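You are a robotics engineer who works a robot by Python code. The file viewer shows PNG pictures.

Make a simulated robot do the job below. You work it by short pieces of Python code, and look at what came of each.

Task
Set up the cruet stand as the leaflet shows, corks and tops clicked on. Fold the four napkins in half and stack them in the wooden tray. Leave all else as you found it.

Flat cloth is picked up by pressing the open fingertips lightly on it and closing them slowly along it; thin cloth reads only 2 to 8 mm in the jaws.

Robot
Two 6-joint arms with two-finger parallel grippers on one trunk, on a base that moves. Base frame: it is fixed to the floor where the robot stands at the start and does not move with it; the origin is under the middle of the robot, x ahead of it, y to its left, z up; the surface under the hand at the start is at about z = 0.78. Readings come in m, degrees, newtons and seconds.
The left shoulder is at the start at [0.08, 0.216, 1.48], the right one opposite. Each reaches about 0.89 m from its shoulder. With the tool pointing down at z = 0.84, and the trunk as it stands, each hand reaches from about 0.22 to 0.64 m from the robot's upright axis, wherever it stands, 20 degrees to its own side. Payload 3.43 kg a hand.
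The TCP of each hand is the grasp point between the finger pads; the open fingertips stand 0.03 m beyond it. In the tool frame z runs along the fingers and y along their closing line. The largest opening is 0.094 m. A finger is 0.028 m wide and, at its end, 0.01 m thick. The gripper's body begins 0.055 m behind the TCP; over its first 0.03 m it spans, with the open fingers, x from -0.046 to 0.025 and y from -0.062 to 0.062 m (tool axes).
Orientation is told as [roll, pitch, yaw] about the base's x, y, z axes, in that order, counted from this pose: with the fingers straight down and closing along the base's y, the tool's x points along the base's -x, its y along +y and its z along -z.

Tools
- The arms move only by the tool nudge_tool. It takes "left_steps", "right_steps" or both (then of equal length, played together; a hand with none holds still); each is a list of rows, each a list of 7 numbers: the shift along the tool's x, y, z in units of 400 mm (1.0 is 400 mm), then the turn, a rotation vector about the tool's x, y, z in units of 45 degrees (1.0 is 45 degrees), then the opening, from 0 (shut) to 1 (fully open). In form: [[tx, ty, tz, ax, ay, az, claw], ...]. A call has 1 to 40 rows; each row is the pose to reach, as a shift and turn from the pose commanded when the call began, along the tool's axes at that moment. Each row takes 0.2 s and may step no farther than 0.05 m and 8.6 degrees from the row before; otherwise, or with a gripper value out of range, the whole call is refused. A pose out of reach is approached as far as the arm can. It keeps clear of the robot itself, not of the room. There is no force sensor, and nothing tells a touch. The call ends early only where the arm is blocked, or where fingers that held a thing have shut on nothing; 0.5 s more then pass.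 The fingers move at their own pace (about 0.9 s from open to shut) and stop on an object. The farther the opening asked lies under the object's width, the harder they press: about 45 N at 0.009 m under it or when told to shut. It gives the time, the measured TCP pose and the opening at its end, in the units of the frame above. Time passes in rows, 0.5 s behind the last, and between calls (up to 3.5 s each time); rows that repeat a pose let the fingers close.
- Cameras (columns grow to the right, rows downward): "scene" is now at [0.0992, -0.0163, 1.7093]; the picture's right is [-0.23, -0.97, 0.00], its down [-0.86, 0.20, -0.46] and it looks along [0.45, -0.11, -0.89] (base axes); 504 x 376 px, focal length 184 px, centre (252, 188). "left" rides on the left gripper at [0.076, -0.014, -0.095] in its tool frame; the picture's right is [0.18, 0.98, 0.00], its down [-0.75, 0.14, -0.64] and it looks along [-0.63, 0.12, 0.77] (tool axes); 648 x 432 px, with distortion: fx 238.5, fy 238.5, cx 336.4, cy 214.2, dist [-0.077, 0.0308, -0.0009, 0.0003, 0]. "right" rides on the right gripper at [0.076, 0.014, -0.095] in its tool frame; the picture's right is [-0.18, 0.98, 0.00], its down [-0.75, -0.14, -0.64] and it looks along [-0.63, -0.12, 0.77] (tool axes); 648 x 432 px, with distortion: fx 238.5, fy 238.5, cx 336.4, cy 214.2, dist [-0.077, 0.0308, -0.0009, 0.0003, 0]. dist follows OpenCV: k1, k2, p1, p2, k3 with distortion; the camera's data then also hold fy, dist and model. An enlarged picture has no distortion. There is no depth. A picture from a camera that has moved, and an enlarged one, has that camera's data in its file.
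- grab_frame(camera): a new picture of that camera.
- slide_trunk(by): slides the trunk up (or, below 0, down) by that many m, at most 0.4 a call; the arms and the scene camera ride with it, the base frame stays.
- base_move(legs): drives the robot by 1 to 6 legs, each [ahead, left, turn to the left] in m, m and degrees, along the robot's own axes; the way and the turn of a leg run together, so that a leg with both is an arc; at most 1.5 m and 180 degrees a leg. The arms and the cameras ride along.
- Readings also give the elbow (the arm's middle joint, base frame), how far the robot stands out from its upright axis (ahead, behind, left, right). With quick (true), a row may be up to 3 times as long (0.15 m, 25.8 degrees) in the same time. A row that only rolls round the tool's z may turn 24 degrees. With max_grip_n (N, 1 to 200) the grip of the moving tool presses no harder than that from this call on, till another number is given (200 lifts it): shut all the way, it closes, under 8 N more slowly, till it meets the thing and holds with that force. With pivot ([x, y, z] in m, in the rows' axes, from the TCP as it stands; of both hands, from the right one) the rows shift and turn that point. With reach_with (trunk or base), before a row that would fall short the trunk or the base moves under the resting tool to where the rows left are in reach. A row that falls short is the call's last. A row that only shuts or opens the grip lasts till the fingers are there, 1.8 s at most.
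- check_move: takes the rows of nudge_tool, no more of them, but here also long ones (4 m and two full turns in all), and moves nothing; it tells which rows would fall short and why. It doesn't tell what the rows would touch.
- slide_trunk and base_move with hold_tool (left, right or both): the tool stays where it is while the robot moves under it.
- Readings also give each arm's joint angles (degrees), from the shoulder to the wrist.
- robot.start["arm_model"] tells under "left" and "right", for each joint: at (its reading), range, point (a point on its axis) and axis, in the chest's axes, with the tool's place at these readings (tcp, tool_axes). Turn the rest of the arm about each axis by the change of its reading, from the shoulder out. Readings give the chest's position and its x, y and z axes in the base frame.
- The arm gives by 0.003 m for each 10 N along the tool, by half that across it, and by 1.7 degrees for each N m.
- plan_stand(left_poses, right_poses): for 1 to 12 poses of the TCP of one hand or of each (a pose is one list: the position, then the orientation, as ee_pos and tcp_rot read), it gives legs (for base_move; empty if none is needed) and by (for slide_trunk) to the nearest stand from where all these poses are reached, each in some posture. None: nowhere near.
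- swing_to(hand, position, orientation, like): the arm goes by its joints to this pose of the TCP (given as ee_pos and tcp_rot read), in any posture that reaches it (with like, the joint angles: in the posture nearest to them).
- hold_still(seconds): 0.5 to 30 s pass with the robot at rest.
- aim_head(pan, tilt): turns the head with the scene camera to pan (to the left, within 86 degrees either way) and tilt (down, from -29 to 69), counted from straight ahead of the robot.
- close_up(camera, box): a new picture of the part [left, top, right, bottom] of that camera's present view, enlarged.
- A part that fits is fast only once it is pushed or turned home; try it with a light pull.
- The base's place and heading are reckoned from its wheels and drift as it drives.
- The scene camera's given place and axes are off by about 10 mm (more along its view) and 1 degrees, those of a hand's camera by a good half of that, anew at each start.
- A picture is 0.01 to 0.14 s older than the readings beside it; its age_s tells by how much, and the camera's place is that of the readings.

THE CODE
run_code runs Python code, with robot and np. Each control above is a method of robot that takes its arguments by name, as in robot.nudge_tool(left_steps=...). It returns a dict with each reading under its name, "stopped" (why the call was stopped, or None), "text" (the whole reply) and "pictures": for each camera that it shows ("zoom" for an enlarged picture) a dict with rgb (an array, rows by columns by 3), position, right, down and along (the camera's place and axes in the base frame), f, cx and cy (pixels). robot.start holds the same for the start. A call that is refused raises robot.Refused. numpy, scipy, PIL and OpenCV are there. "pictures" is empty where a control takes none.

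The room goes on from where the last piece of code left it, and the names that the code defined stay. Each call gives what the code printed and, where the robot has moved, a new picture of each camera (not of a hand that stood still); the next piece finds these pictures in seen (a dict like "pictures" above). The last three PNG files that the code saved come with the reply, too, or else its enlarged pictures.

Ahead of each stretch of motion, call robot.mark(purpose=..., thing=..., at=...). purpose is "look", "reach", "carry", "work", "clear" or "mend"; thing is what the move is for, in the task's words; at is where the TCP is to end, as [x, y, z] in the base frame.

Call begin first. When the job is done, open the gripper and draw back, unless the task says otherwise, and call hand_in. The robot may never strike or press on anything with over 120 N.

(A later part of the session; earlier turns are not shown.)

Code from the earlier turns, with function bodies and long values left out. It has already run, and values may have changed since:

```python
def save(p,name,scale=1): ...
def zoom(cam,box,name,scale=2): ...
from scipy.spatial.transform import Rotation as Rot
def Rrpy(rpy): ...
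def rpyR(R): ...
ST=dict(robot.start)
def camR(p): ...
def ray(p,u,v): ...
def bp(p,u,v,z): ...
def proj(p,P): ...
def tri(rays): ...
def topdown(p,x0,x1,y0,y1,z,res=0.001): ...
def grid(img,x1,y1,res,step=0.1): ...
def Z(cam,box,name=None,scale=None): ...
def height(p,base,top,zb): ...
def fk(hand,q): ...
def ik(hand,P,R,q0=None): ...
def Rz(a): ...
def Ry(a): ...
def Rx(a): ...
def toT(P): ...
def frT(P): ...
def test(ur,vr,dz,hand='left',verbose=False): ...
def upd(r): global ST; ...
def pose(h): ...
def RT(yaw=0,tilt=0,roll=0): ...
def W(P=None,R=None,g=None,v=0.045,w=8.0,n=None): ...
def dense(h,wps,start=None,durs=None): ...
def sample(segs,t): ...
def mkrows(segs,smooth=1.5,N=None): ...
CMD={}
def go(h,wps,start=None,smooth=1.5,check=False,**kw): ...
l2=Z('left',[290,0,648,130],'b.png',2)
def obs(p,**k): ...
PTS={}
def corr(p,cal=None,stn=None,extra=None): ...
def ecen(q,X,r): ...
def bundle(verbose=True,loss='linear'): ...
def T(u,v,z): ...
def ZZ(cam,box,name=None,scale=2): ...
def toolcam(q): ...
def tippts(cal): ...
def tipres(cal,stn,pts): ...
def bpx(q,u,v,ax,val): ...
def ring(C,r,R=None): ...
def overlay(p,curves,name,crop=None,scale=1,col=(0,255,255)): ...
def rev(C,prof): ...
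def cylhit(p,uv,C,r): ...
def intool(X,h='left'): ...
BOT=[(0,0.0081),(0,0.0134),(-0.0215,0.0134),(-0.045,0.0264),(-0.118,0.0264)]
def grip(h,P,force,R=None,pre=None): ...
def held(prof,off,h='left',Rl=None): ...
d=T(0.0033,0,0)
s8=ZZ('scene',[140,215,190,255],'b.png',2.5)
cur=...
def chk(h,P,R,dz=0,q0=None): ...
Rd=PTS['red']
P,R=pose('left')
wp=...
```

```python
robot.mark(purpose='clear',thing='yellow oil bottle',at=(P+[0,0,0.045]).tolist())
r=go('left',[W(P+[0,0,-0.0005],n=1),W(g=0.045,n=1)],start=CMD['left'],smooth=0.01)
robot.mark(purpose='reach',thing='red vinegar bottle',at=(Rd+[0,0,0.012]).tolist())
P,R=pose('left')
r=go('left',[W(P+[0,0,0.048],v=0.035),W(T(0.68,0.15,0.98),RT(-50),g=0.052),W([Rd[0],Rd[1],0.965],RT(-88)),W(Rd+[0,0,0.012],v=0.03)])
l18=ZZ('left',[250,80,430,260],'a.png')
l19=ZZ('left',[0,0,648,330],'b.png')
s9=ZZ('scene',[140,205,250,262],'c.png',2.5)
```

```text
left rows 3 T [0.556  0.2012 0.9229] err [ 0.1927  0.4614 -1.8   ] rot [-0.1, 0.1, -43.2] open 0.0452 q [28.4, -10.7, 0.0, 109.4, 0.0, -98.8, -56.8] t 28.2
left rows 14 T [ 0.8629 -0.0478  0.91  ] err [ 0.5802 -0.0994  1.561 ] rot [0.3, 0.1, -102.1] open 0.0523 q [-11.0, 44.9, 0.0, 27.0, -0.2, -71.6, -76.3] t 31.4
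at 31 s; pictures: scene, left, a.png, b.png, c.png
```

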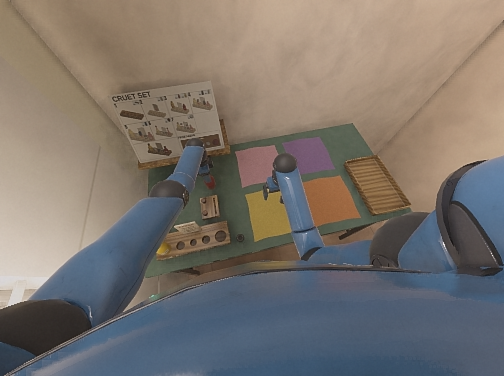

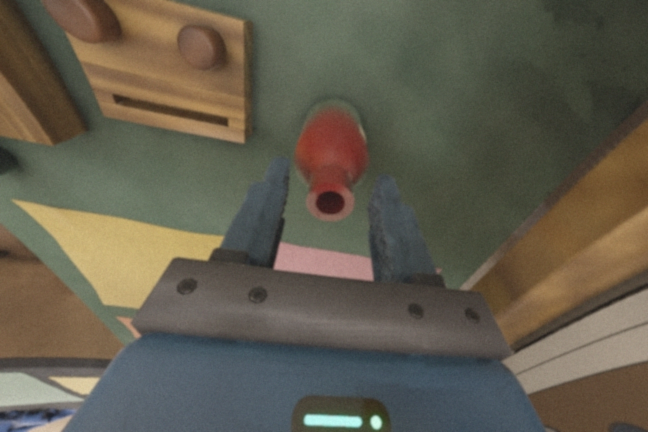

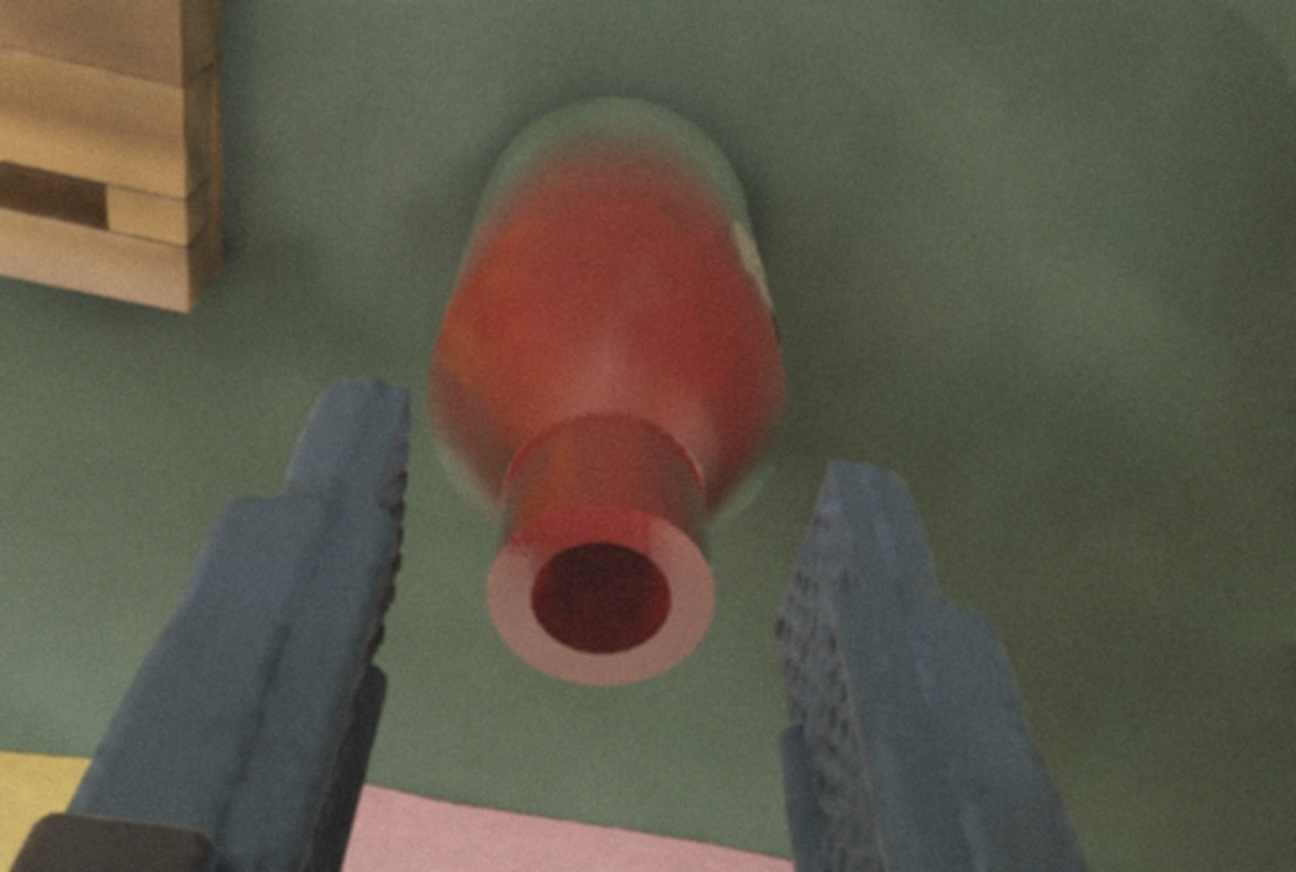

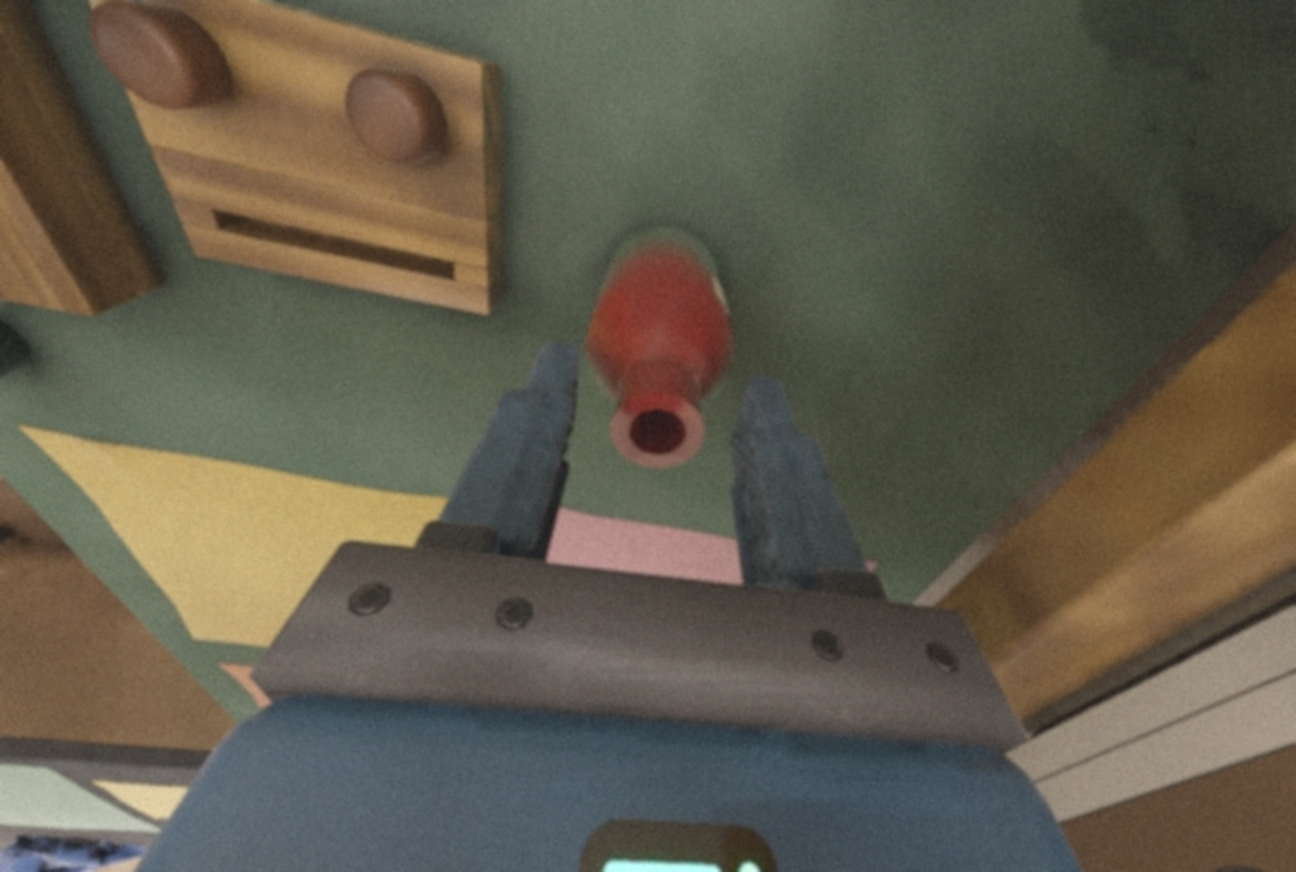

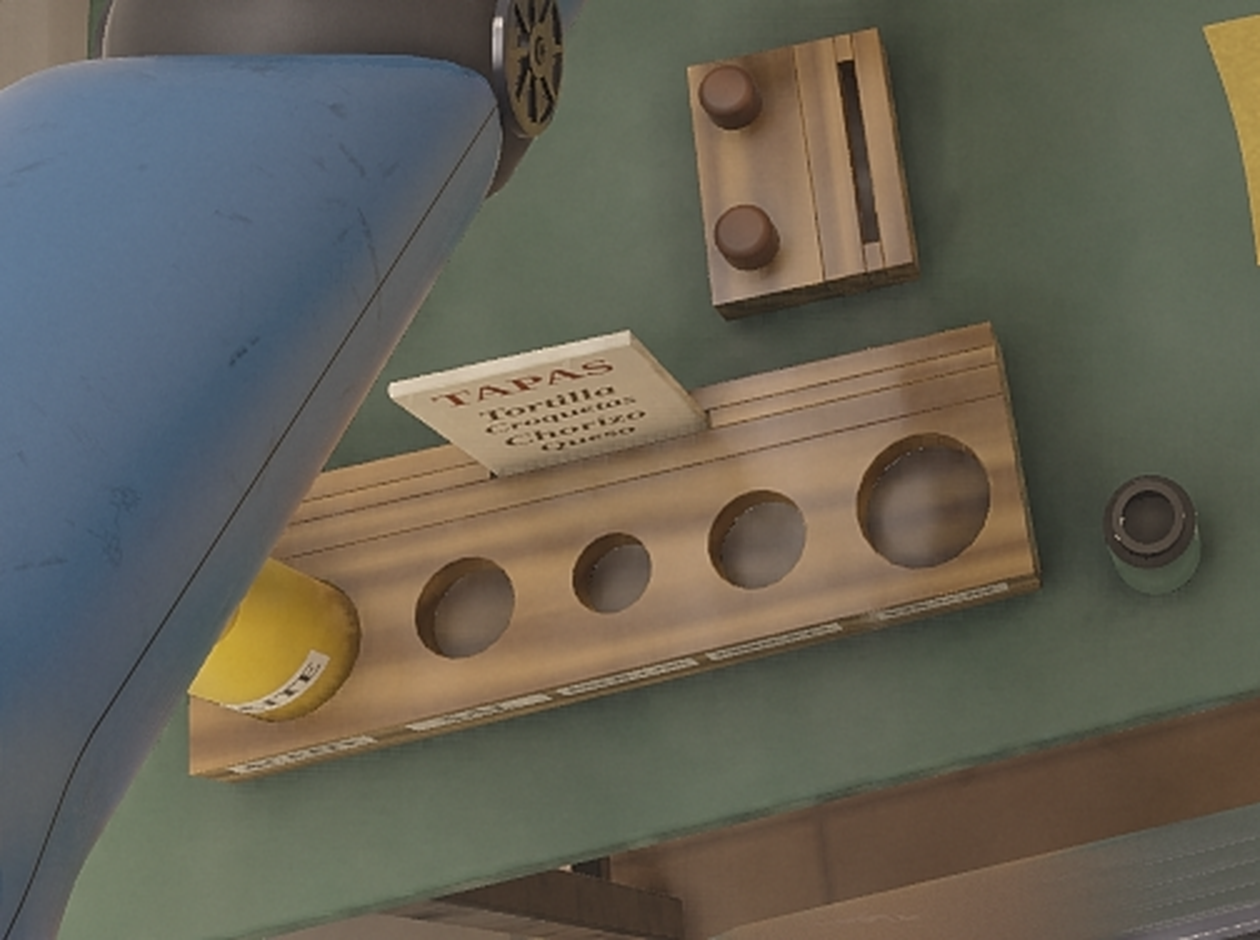

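```python
print(ST['chest position'],ST['robot x, y, heading'])
obs(l18,red=(601,596),hBR=(190,313))
obs(l19,hBL=(483,64),hBR=(490,315),hFR=(197,256),BR=(93,315))
obs(s9,sal=(465,608),pal=(612,573),pim=(757,540),vin=(923,500),pep=(1149,514),BR=(990,322),FR=(1035,572),FL=(189,774),hBL=(687,68),hBR=(877,28),hFL=(713,305),hFR=(915,263))
bundle(['red','vin','pep'])
print(intool(PTS['red'])*1000, bp(toolcam(corr(l18)),601,596,0.0135)*1000)
print(cylhit(l18,(735,222),PTS['red'],0.0264))
overlay(l18,rev(PTS['red'],BOT),'a.png',crop=(380,60,850,720),scale=1.5)
```

```text
[0.1763, -0.1977, 1.4798] [0.1764, -0.1984, -14.8]
rms px 1.0429497589942376
 out 3 pep [-4.6434  2.4212]
 out 6 cN [3.3264 2.2961]
 out 9 hFR [-3.6084 -2.5702]
 out 21 sal [-4.2742  1.0695]
left [ 4.3846 -5.0526 -1.6812] [-0.0419 -0.2688  0.0374] sd [0.3 0.5 0.5] [0.08 0.07 0.07]
right [ 0.4927 -2.9736 -3.9112] [-0.1706 -0.5765 -0.4007] sd [0.8 1.  0.9] [0.13 0.12 0.1 ]
scene [0.7501 2.9185 6.6507] [ 0.2284 -0.7007 -0.552 ] sd [1.8 2.  1.4] [0.11 0.11 0.09]
stn 0 [0.951  1.993  0.4704] [-0.0042  0.0277 -0.4267]
stn 1 [ 0.3111 -0.3074  0.0771] [-0.0129 -0.0285  0.0217]
pep [ 0.5217 -0.1516  0.8399] [0.5 0.5 0.8]
red [ 0.8628 -0.0478  0.8963] [0.3 0.4 0.7]
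vin [ 0.5562 -0.0607  0.8133] [0.4 0.4 0.8]
[ 0.0153 -0.1768 13.6919] [ 0.6982  0.2077 13.5   ]
(np.float64(47.3), np.float64(0.8113), np.True_)
at 31 s; pictures: a.png
```

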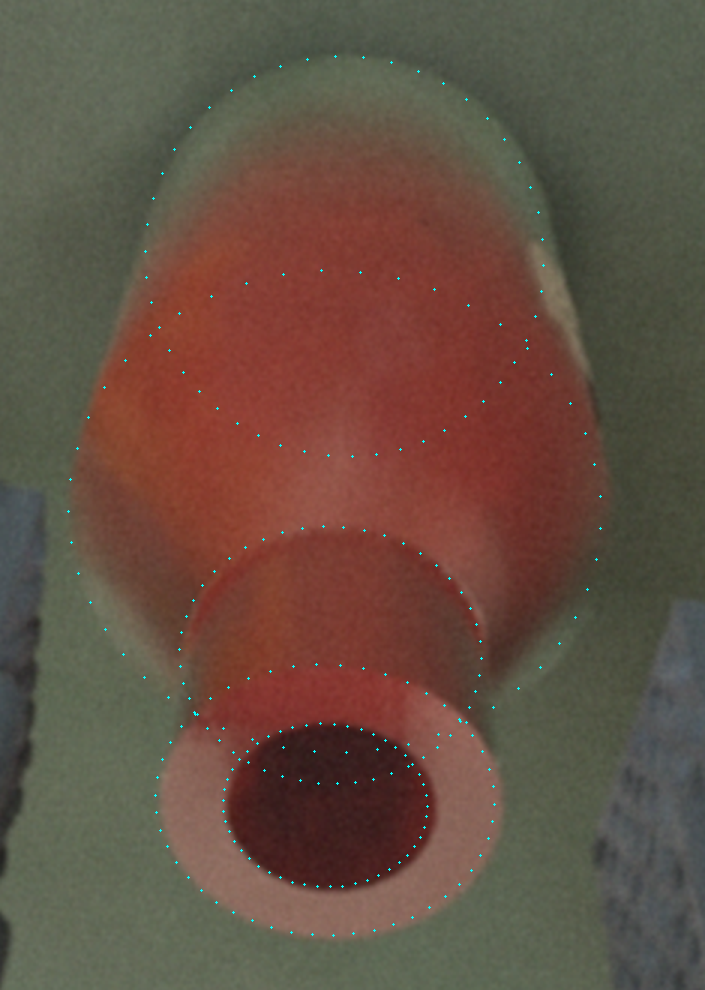

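```python
P,R=pose('left')
o=grip('left',P+R@[0.0003,0,0.0015],22,pre=0.042)
assert 0.022<o<0.033
V=PTS['vin']
robot.mark(purpose='carry',thing='red vinegar bottle',at=[V[0],V[1],0.923])
P,R=pose('left')
r=go('left',[W(P+T(-0.012,0,0.058),RT(-70),v=0.035),W(T(0.70,-0.06,0.968),RT(15),w=8.4),W([V[0],V[1],0.966],RT(94),w=8.4),W([V[0],V[1],0.949],RT(98),v=0.015)])
l20=ZZ('left',[240,60,440,260],'a.png')
s10=ZZ('scene',[190,212,250,257],'b.png',2.5)
```

```text
grip [ 0.8623 -0.0475  0.9081] 0.0269 33.1
left rows 25 T [ 0.5558 -0.0598  0.9489] err [-0.3732  0.9233 -0.1   ] rot [-0.1, 0.0, 83.8] open 0.0265 q [-25.9, -11.2, 0.0, 114.5, -0.1, -103.2, 124.4] t 38.4
at 38 s; pictures: scene, left, a.png, b.png
```

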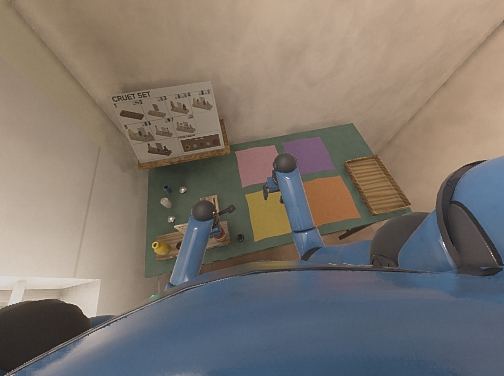

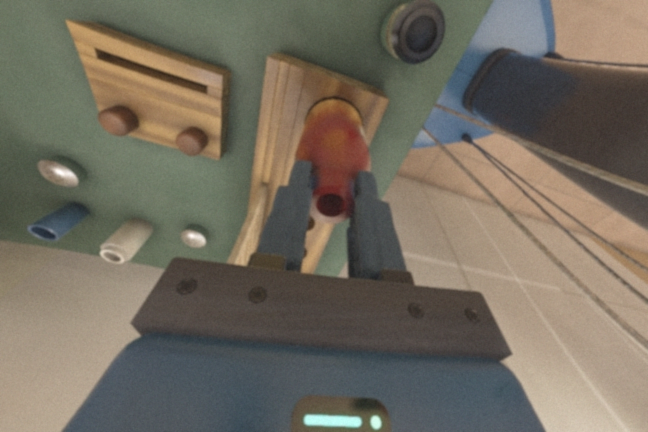

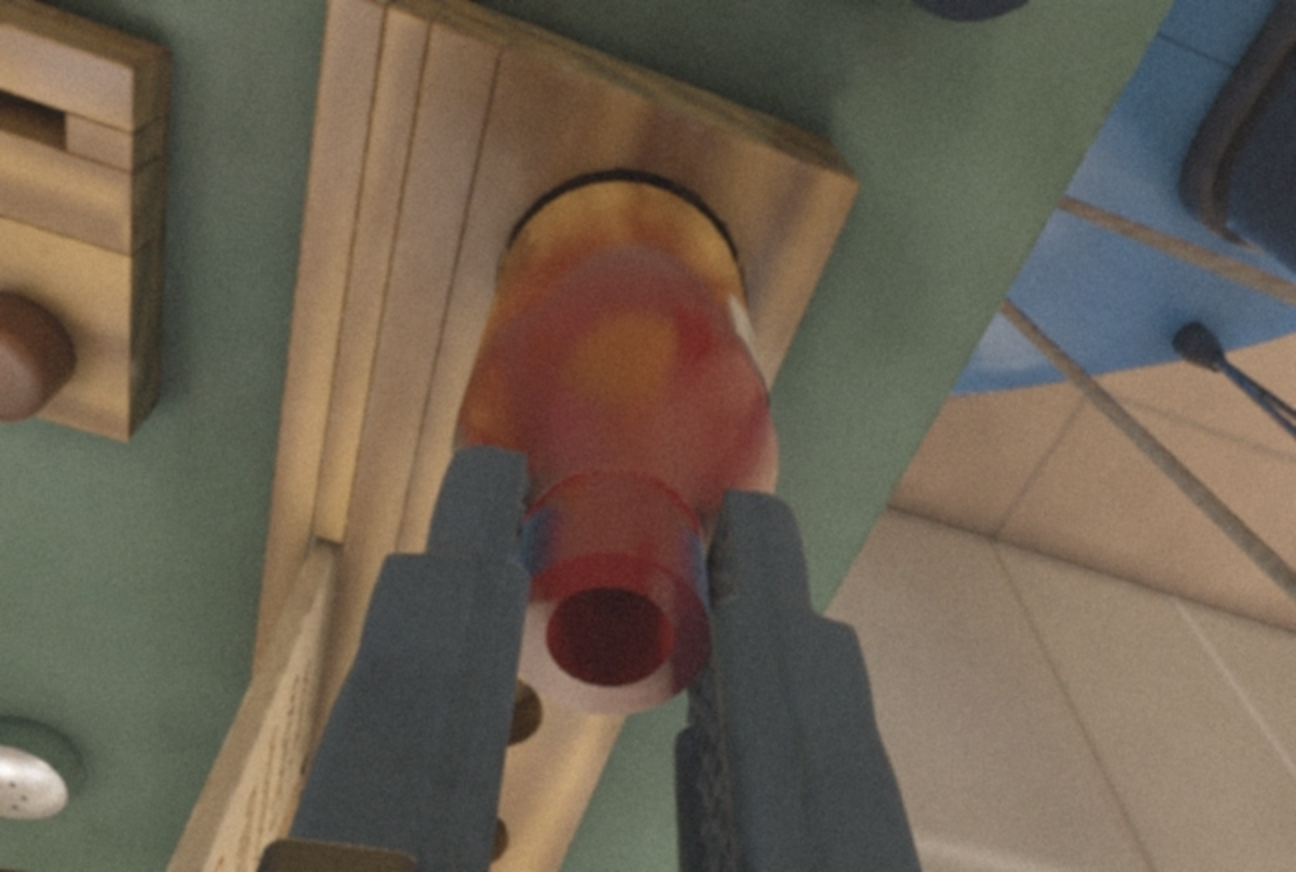

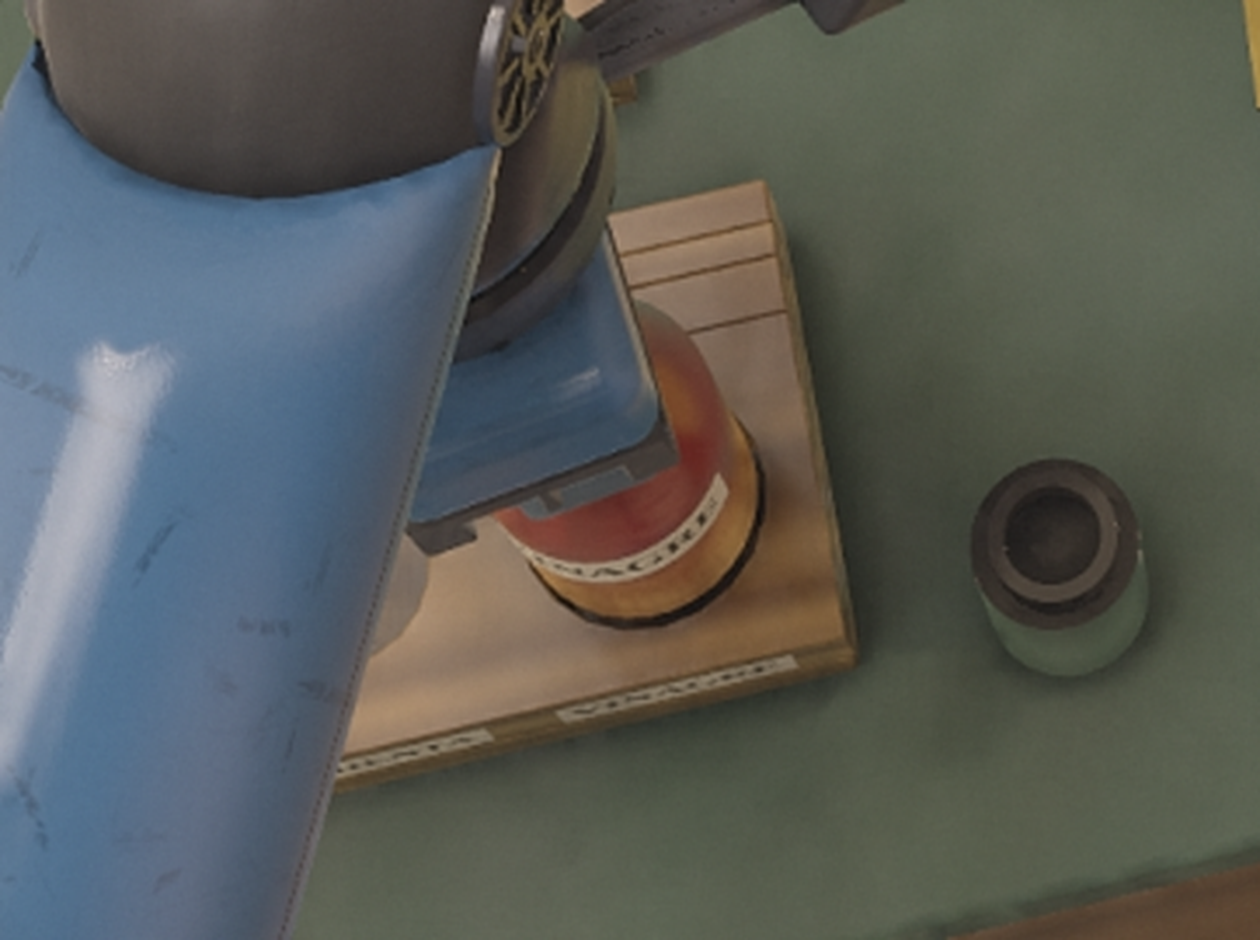

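```python
P,R=pose('left'); d=T(0.0,-0.0003,0)
r=go('left',[W(P+d+[0,0,-0.011],v=0.005),W(P+d+[0,0,-0.026],v=0.008)],smooth=0.6)
l21=ZZ('left',[20,130,260,290],'a.png')
for uv in [(389,392),(629,344)]: print('card top front',toT(bp(corr(s9),*uv,0.9315)))
def boxc(lo,hi):
    c=[]
    for ax in range(3):
        o=[a for a in range(3) if a!=ax]
        for s1 in (lo,hi):
            for s2 in (lo,hi):
                X=np.zeros((15,3)); X[:,ax]=np.linspace(lo[ax],hi[ax],15); X[:,o[0]]=s1[o[0]]; X[:,o[1]]=s2[o[1]]; c.append(X)
    return c
def tool2base(p,curves,h='left'):
    P=np.array(p['st'][h+'_ee_pos']); R=Rrpy(p['st'][h+'_tcp_rot']); return [P+c@R.T for c in curves]
overlay(s8,tool2base(s8,boxc([-0.025,-0.05,-0.064],[0.025,0.05,-0.055])+boxc([-0.046,-0.015,-0.115],[-0.025,0.015,-0.08])),'b.png',crop=(0,200,800,940),scale=1.3)
```

```text
left rows 5 T [ 0.5563 -0.0605  0.9242] err [ 0.4871 -0.402   1.3   ] rot [-0.1, 0.0, 83.6] open 0.0269 q [-26.0, -11.3, 0.0, 110.1, -0.1, -98.7, 124.3] t 39.7
card top front [0.6095 0.1141 0.9315]
card top front [0.6076 0.025  0.9315]
at 40 s; pictures: scene, left, a.png, b.png
```

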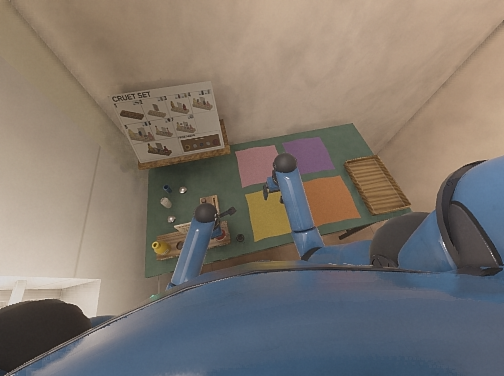

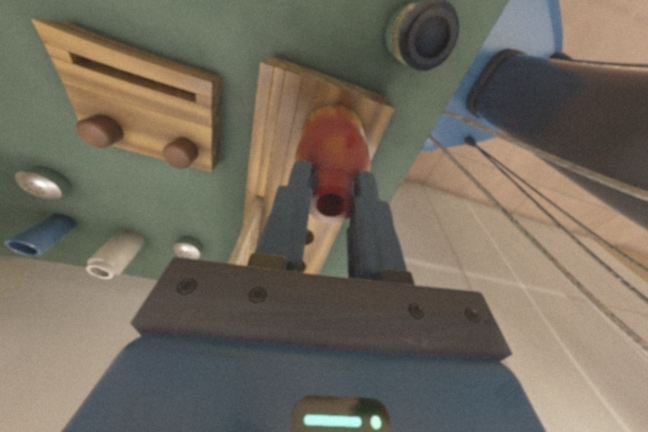

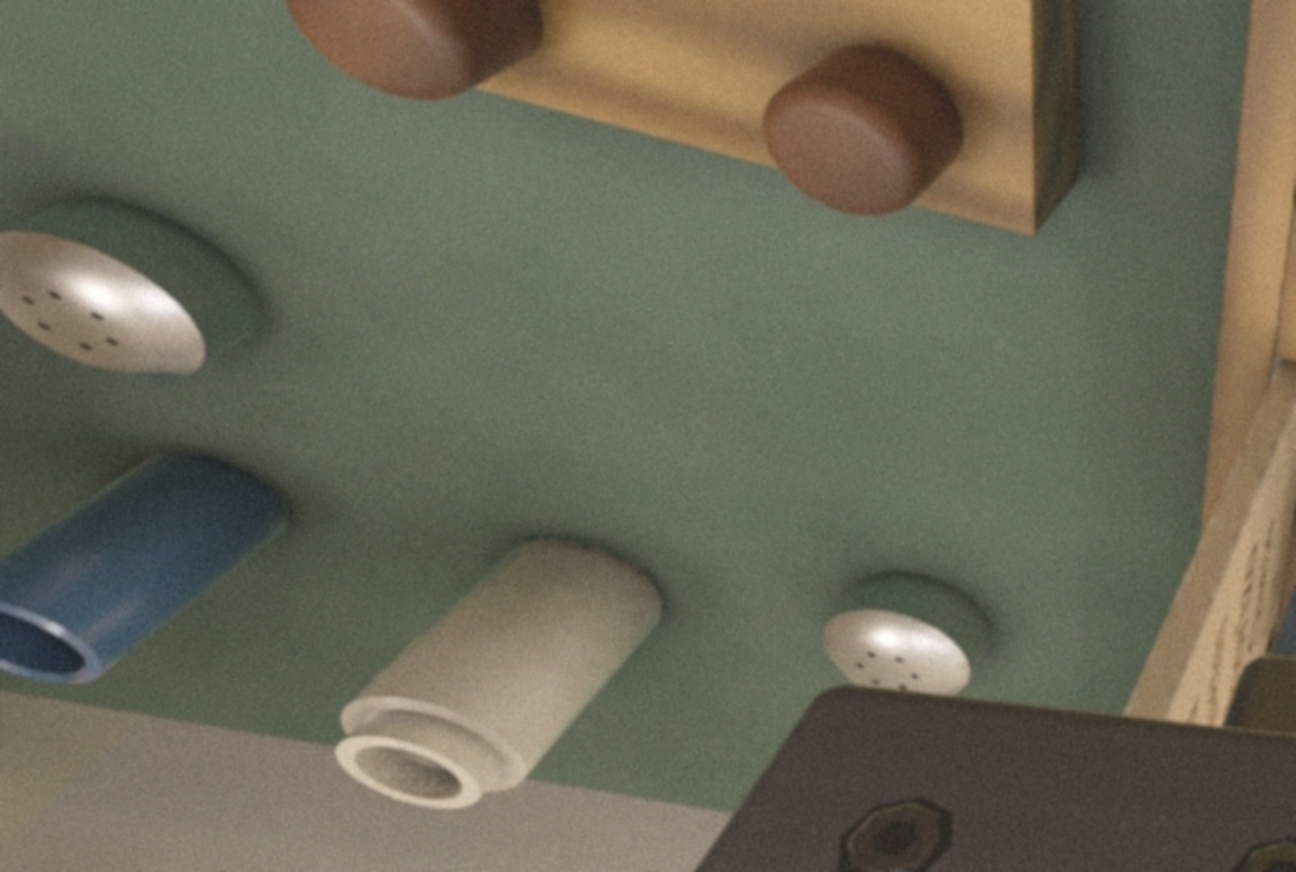

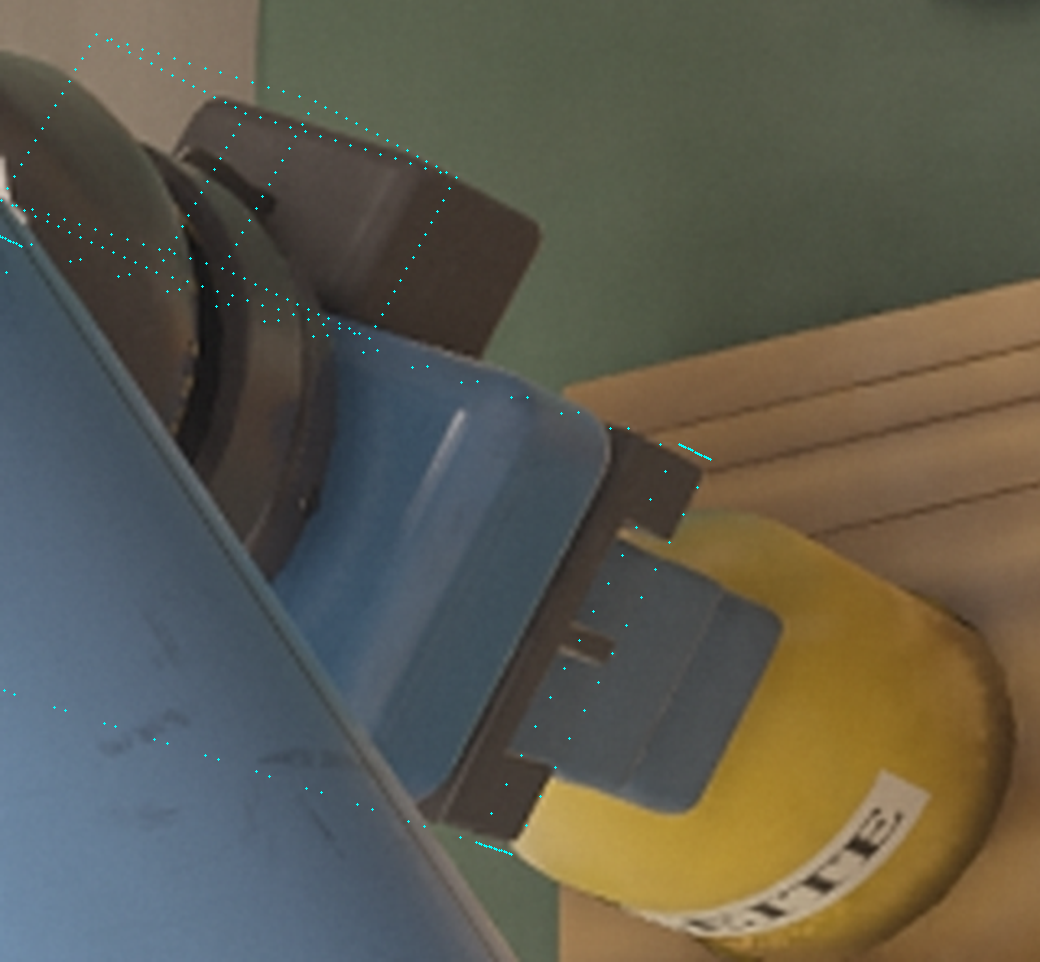

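```python
P,R=pose('left')
robot.mark(purpose='clear',thing='red vinegar bottle',at=(P+[0,0,0.045]).tolist())
r=go('left',[W(g=0.045,n=1)],smooth=0.01)
Pp=PTS['pep']
robot.mark(purpose='reach',thing='black pepper shaker',at=(Pp+[0,0,0.009]).tolist())
P,R=pose('left')
wp=[W(P+[0,0,0.042],RT(85),v=0.035,w=16),W(T(0.548,-0.10,0.962),RT(-20),w=17,g=0.056),W(T(0.527,-0.145,0.935),RT(-140),w=17),W([Pp[0],Pp[1],0.90],RT(-162),w=14),W(Pp+[0,0,0.009],v=0.03)]
rr=go('left',wp,check=True)
if 'every row is in reach' in rr['text']:
    r=go('left',wp,quick=True)
    l22=ZZ('left',[250,80,430,260],'a.png')
    l23=ZZ('left',[0,0,648,330],'b.png')
```

```text
left rows 2 T [ 0.5565 -0.0605  0.9229] err [ 0.1215 -0.0724 -1.3   ] rot [-0.1, 0.0, 83.6] open 0.0449 q [-26.0, -11.3, 0.0, 109.9, -0.1, -98.4, 124.3] t 40.4
20 left hand would fall short: row 13, 14, 15, 16, 17, 18, 19, 20 (row 13: joint 6 at its end (1 is at the shoulder); short by 0.005 m and 132.0 degrees; another posture of the arm reaches the last pose; with reach_with the robot looks for a place from which the rows are in reach)
at 40 s; pictures: scene, left
```

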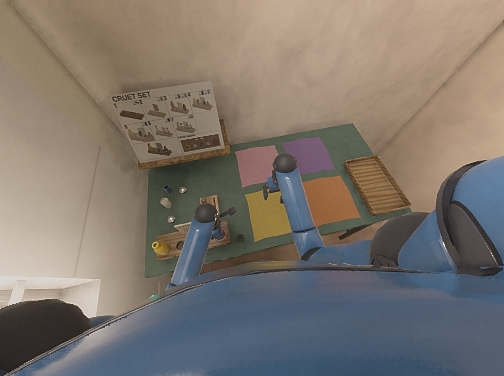

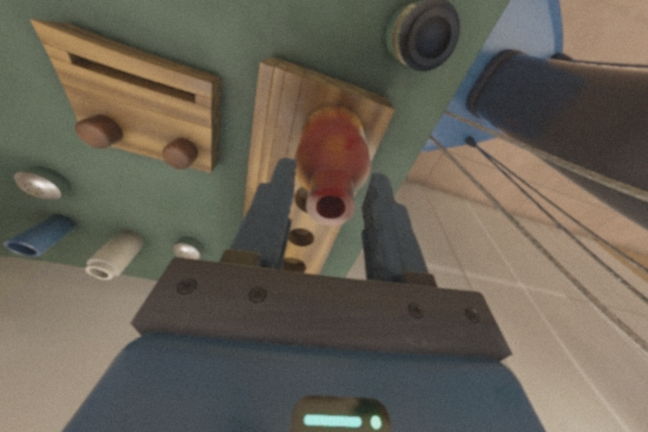

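```python
def mkrows(segs,smooth=1.5,N=None):
    T=sum(s[0] for s in segs); P0,Rs=segs[0][1],segs[0][3]
    N=N or int(np.ceil(T+smooth-1e-6)); k=(T+smooth)/N; rows=[]; poses=[]; prev=np.zeros(3)
    for i in range(1,N+1):
        ss=[sample(segs,t) for t in np.linspace(i*k-smooth,i*k,9)]
        P=np.mean([s[0] for s in ss],0); R=Rot.from_matrix([s[1] for s in ss]).mean().as_matrix(); g=float(np.clip(ss[-1][2],0,1))
        rv=Rot.from_matrix(Rs.T@R).as_rotvec(); a=np.linalg.norm(rv)
        if a>1e-6:
            alt=rv*(1-2*np.pi/a)
            if np.linalg.norm(alt-prev)<np.linalg.norm(rv-prev): rv=alt
        prev=rv
        rows.append([*(Rs.T@(P-P0)/0.4),*(np.degrees(rv)/45),g]); poses.append((P,R))
    return [[float(x) for x in r] for r in rows],poses
rr=go('left',wp,check=True)
if 'every row is in reach' in rr['text']:
    r=go('left',wp,quick=True)
    l22=ZZ('left',[250,80,430,260],'a.png')
    l23=ZZ('left',[0,0,648,330],'b.png')
```

```text
20 every row is in reach
left rows 20 T [ 0.5218 -0.152   0.8489] err [ 0.1194 -0.4185 -0.0131] rot [0.2, -0.3, -176.1] open 0.0558 q [-44.0, -6.4, 0.0, 91.9, 0.3, -85.5, -117.4] t 44.8
at 45 s; pictures: scene, left, a.png, b.png
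```

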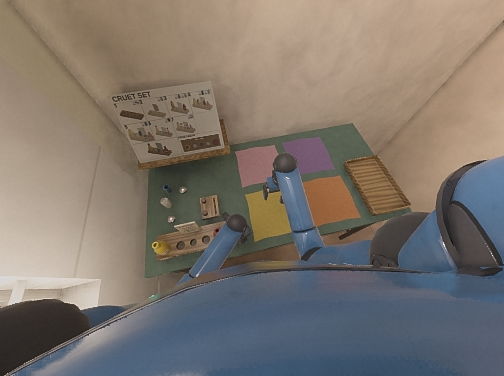

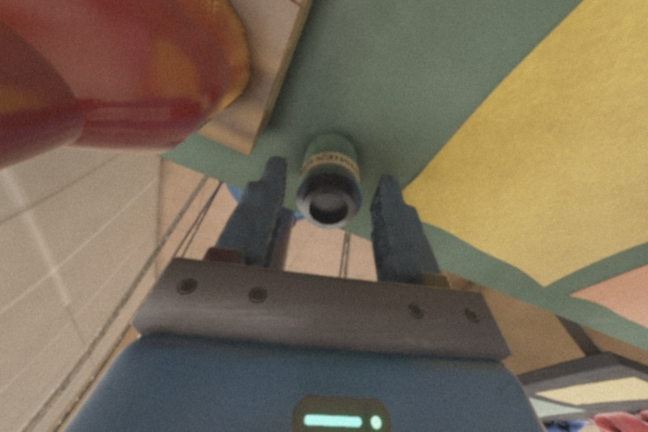

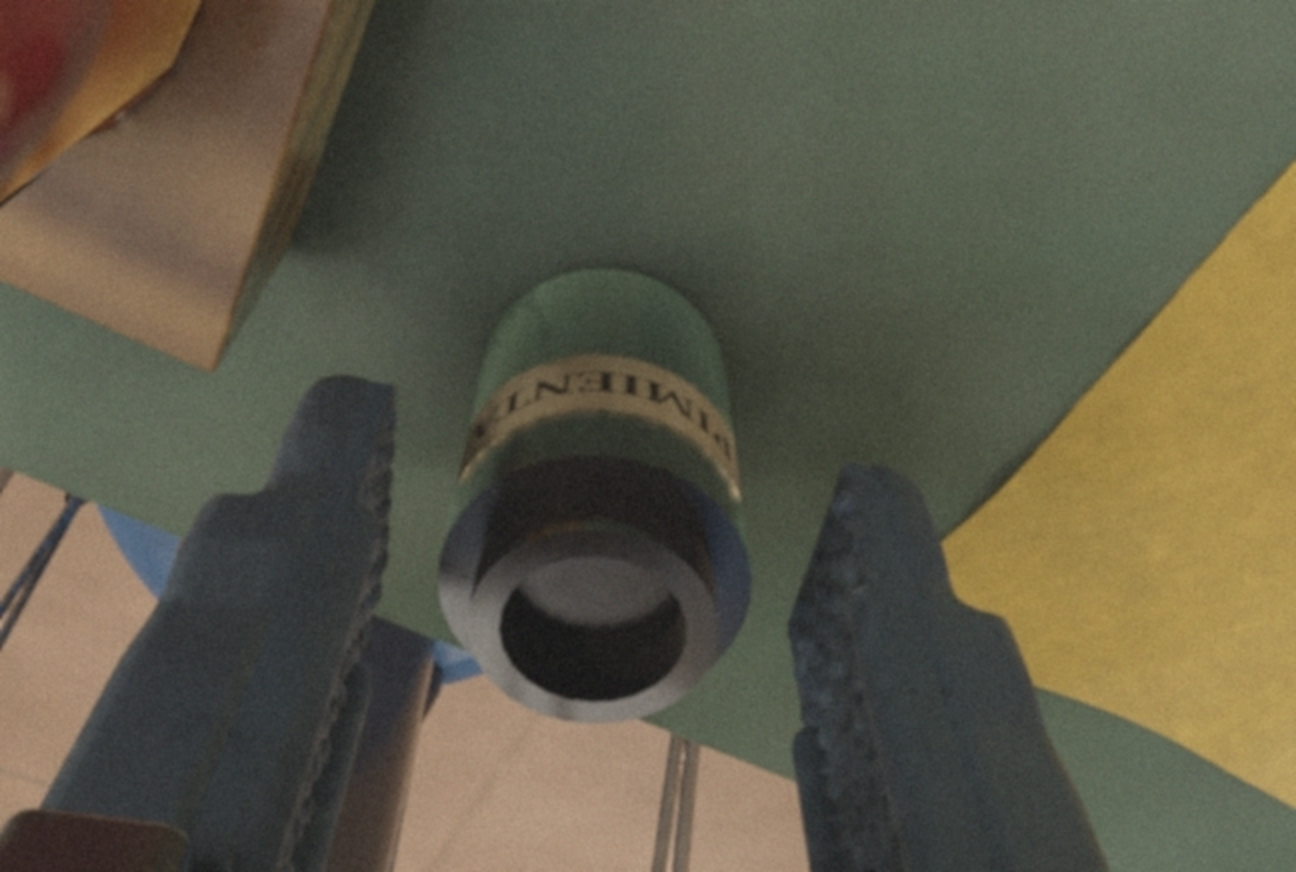

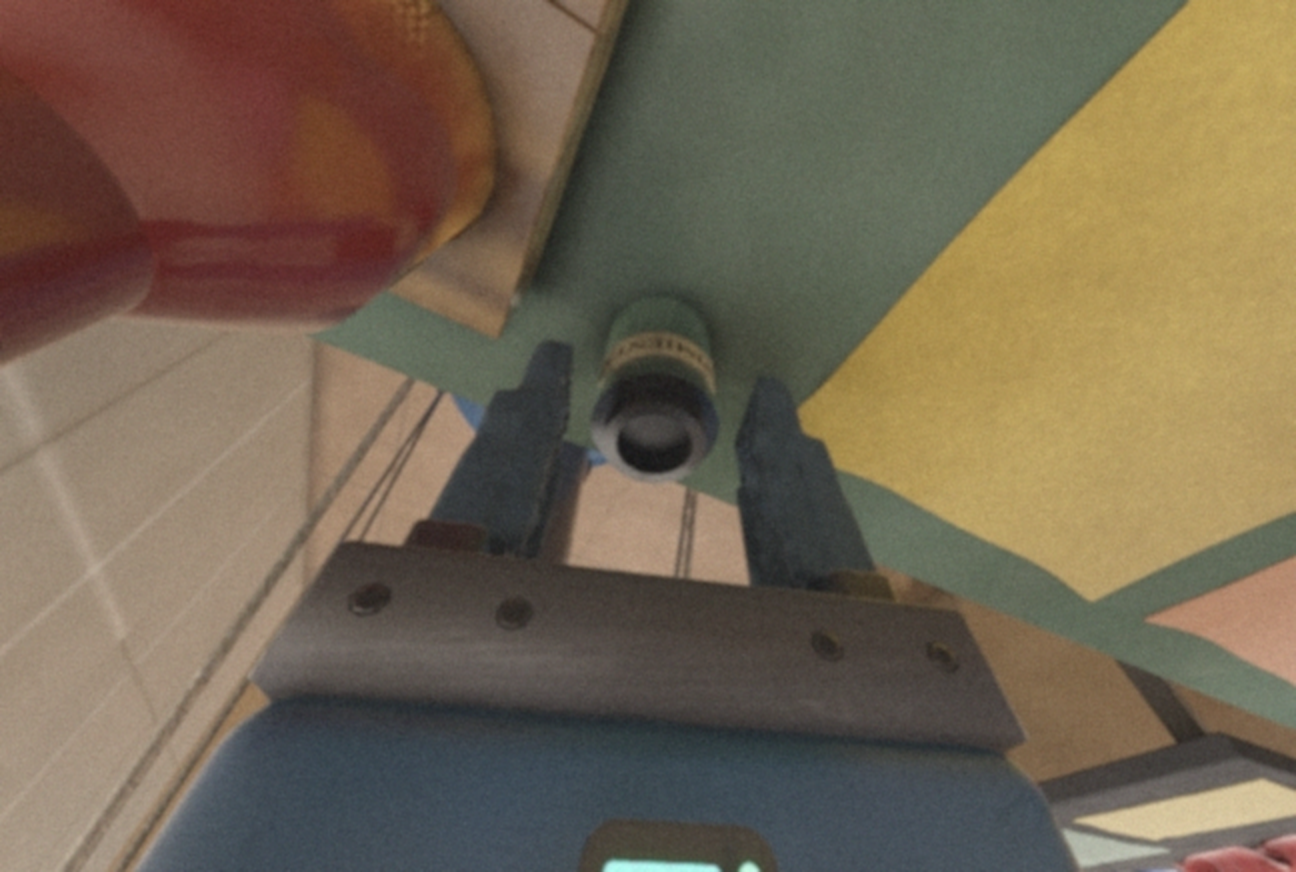

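```python
obs(l22,pep=(592,627),FR=(214,372))
bundle(['pep','pim'])
it=intool(PTS['pep']); print(it*1000, bp(toolcam(corr(l22)),592,627,0.009)*1000)
P,R=pose('left')
o=grip('left',P+R@[it[0],it[1],0],22,pre=0.048)
assert 0.032<o<0.042
H=PTS['pim']
robot.mark(purpose='carry',thing='black pepper shaker',at=[H[0],H[1],0.864])
P,R=pose('left')
wp=[W(P+T(-0.003,-0.002,0.055),RT(-158),v=0.035),W(T(0.49,-0.10,0.925),RT(-115),w=8.4),W(T(0.487,-0.03,0.925),RT(-70),w=8.4),W(T(0.52,0.009,0.915),RT(-30),w=8.4),W([H[0],H[1],0.905],RT(-8),w=8.4),W([H[0],H[1],0.889],v=0.015)]
rr=go('left',wp,check=True)
if 'every row is in reach' in rr['text']:
    r=go('left',wp)
    l24=ZZ('left',[240,60,440,260],'a.png')
    s11=ZZ('scene',[170,212,230,257],'b.png',2.5)
```

```text
rms px 1.0406008218374154
 out 3 pep [-4.8088  2.4222]
 out 6 cN [3.2812 2.2897]
 out 9 hFR [-3.6394 -2.5361]
 out 21 sal [-4.2994  1.0256]
left [ 4.226  -5.1152 -1.8826] [-0.0516 -0.2246 -0.014 ] sd [0.2 0.5 0.5] [0.07 0.07 0.07]
right [ 0.1052 -2.6692 -3.7589] [-0.1815 -0.5235 -0.4539] sd [0.7 0.9 0.9] [0.13 0.12 0.1 ]
scene [1.5598 2.6351 6.4364] [ 0.2305 -0.7434 -0.611 ] sd [1.7 1.9 1.3] [0.11 0.11 0.08]
stn 0 [0.4611 1.8376 0.4801] [-0.0051  0.0279 -0.4283]
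stn 1 [ 0.3595 -0.353   0.0653] [-0.0115 -0.0291  0.0194]
pep [ 0.5217 -0.1521  0.8402] [0.4 0.3 0.8]
pim [0.5558 0.0091 0.8133] [0.3 0.3 0.8]
[-0.1146 -0.0437  8.7392] [0.5053 0.3085 9.    ]
grip [ 0.5214 -0.1517  0.8493] 0.0371 46.4
22 every row is in reach
left rows 22 T [0.5552 0.009  0.8898] err [-0.5882 -0.1287  0.8   ] rot [0.2, -0.2, -22.2] open 0.0371 q [-12.4, -15.1, 0.0, 107.2, -0.2, -91.9, 4.9] t 51.1
at 51 s; pictures: scene, left, a.png, b.png
```

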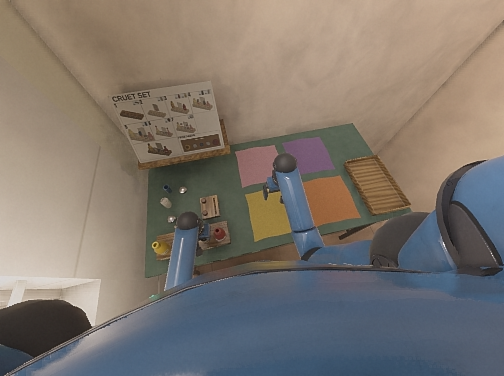

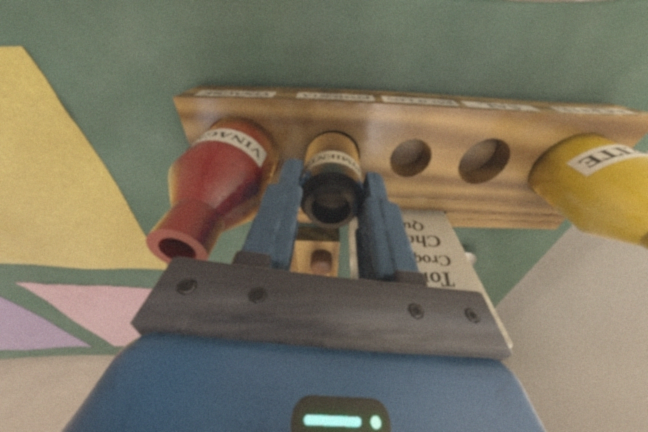

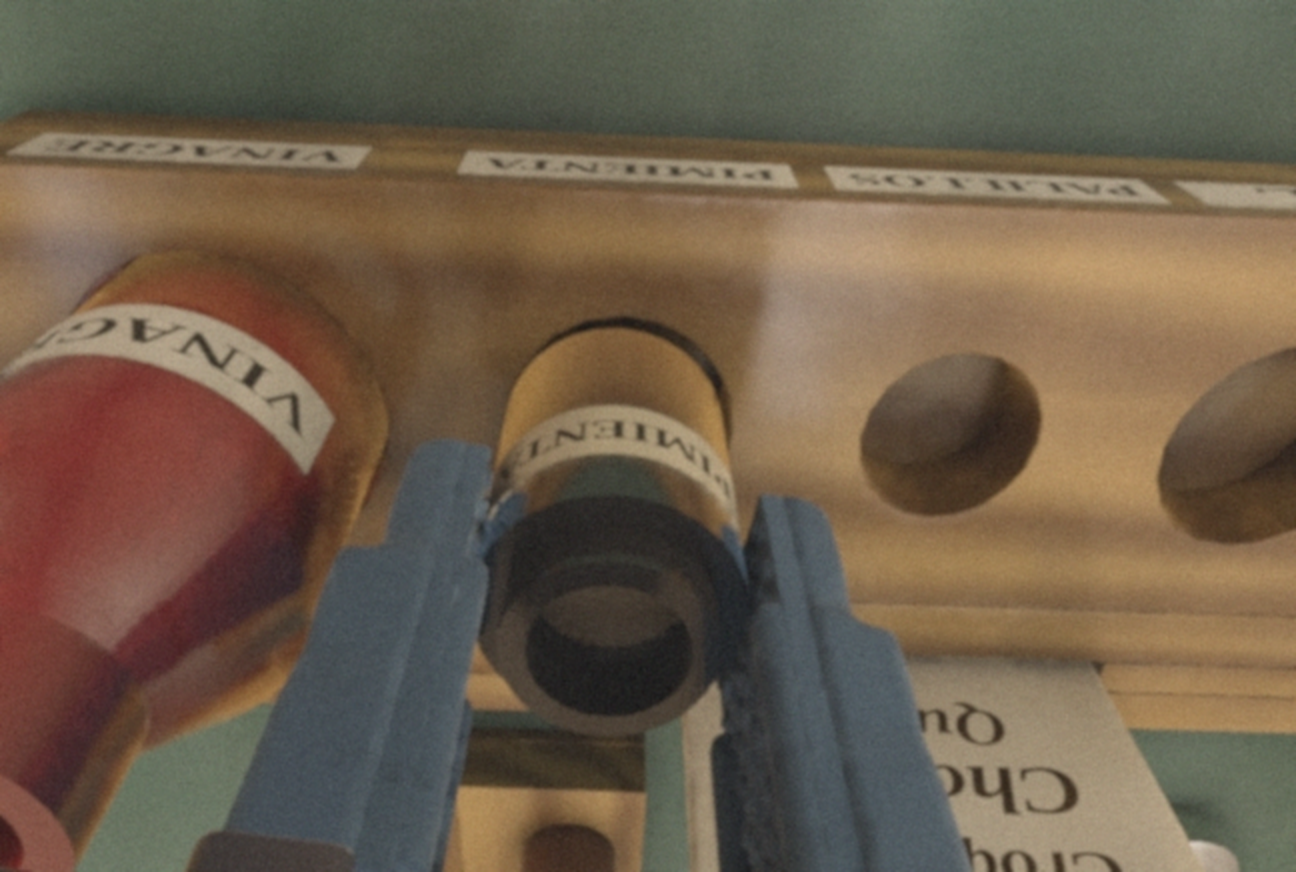

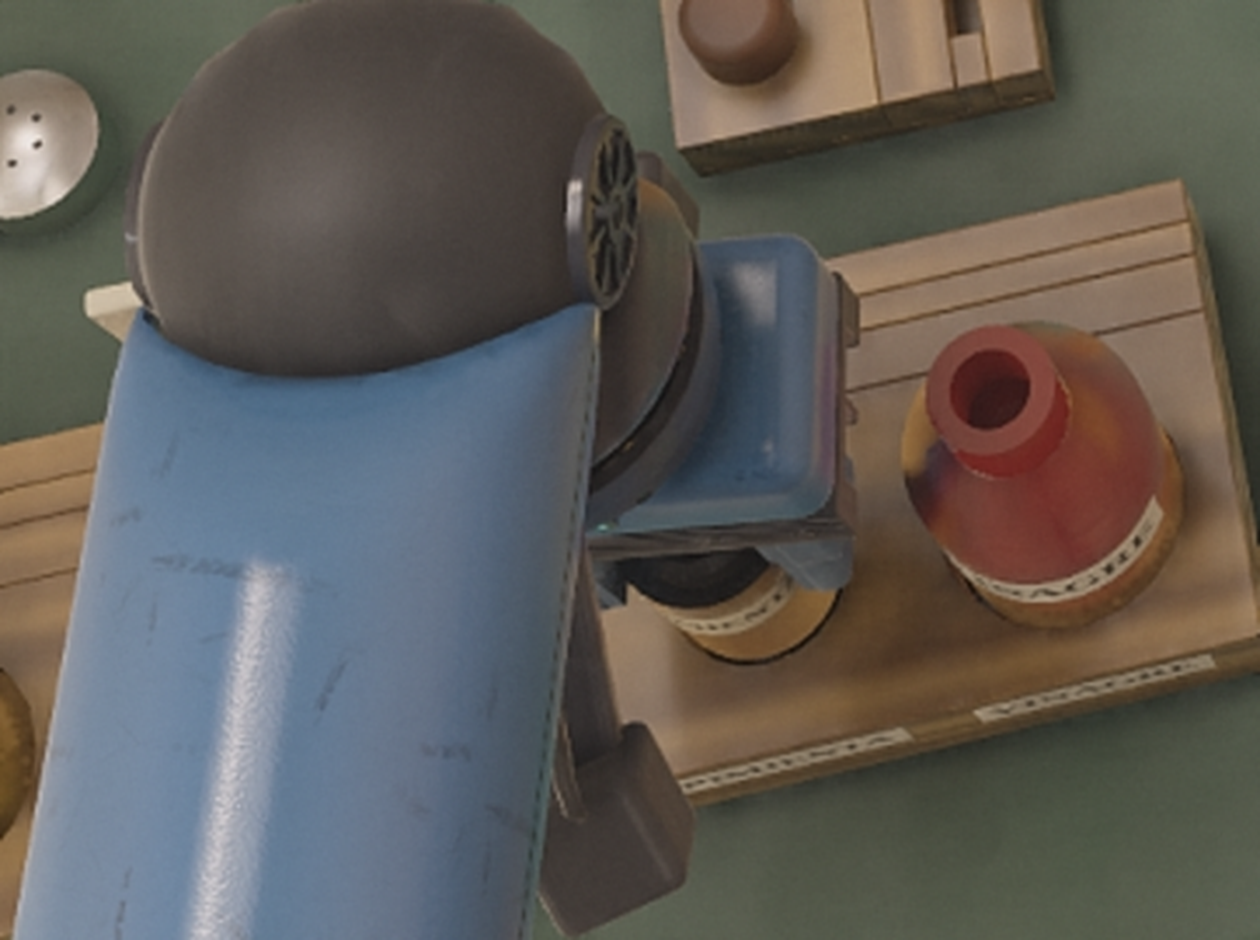

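```python
SHK=[(0,0.0105),(0,0.0145),(-0.008,0.0145),(-0.008,0.0185),(-0.0622,0.0185)]
overlay(l24,held(SHK,[0,0,0.009])+[ring(PTS['pim'],0.02)],'c.png',crop=(430,280,800,760),scale=2)
P,R=pose('left'); d=T(0.0011,0.0007,0)
r=go('left',[W(P+d+[0,0,-0.002],n=1.2),W(P+d+[0,0,-0.012],v=0.005),W(P+d+[0,0,-0.026],v=0.008)],smooth=0.6)
l25=ZZ('left',[240,60,440,260],'a.png')
s12=ZZ('scene',[170,212,230,257],'b.png',2.5)
```

```text
left rows 6 T [0.5567 0.0097 0.8651] err [0.4745 0.0079 1.3   ] rot [0.2, -0.2, -22.2] open 0.0371 q [-12.2, -14.4, 0.0, 102.1, -0.2, -87.5, 4.7] t 52.7
at 53 s; pictures: scene, left, c.png, a.png, b.png
```

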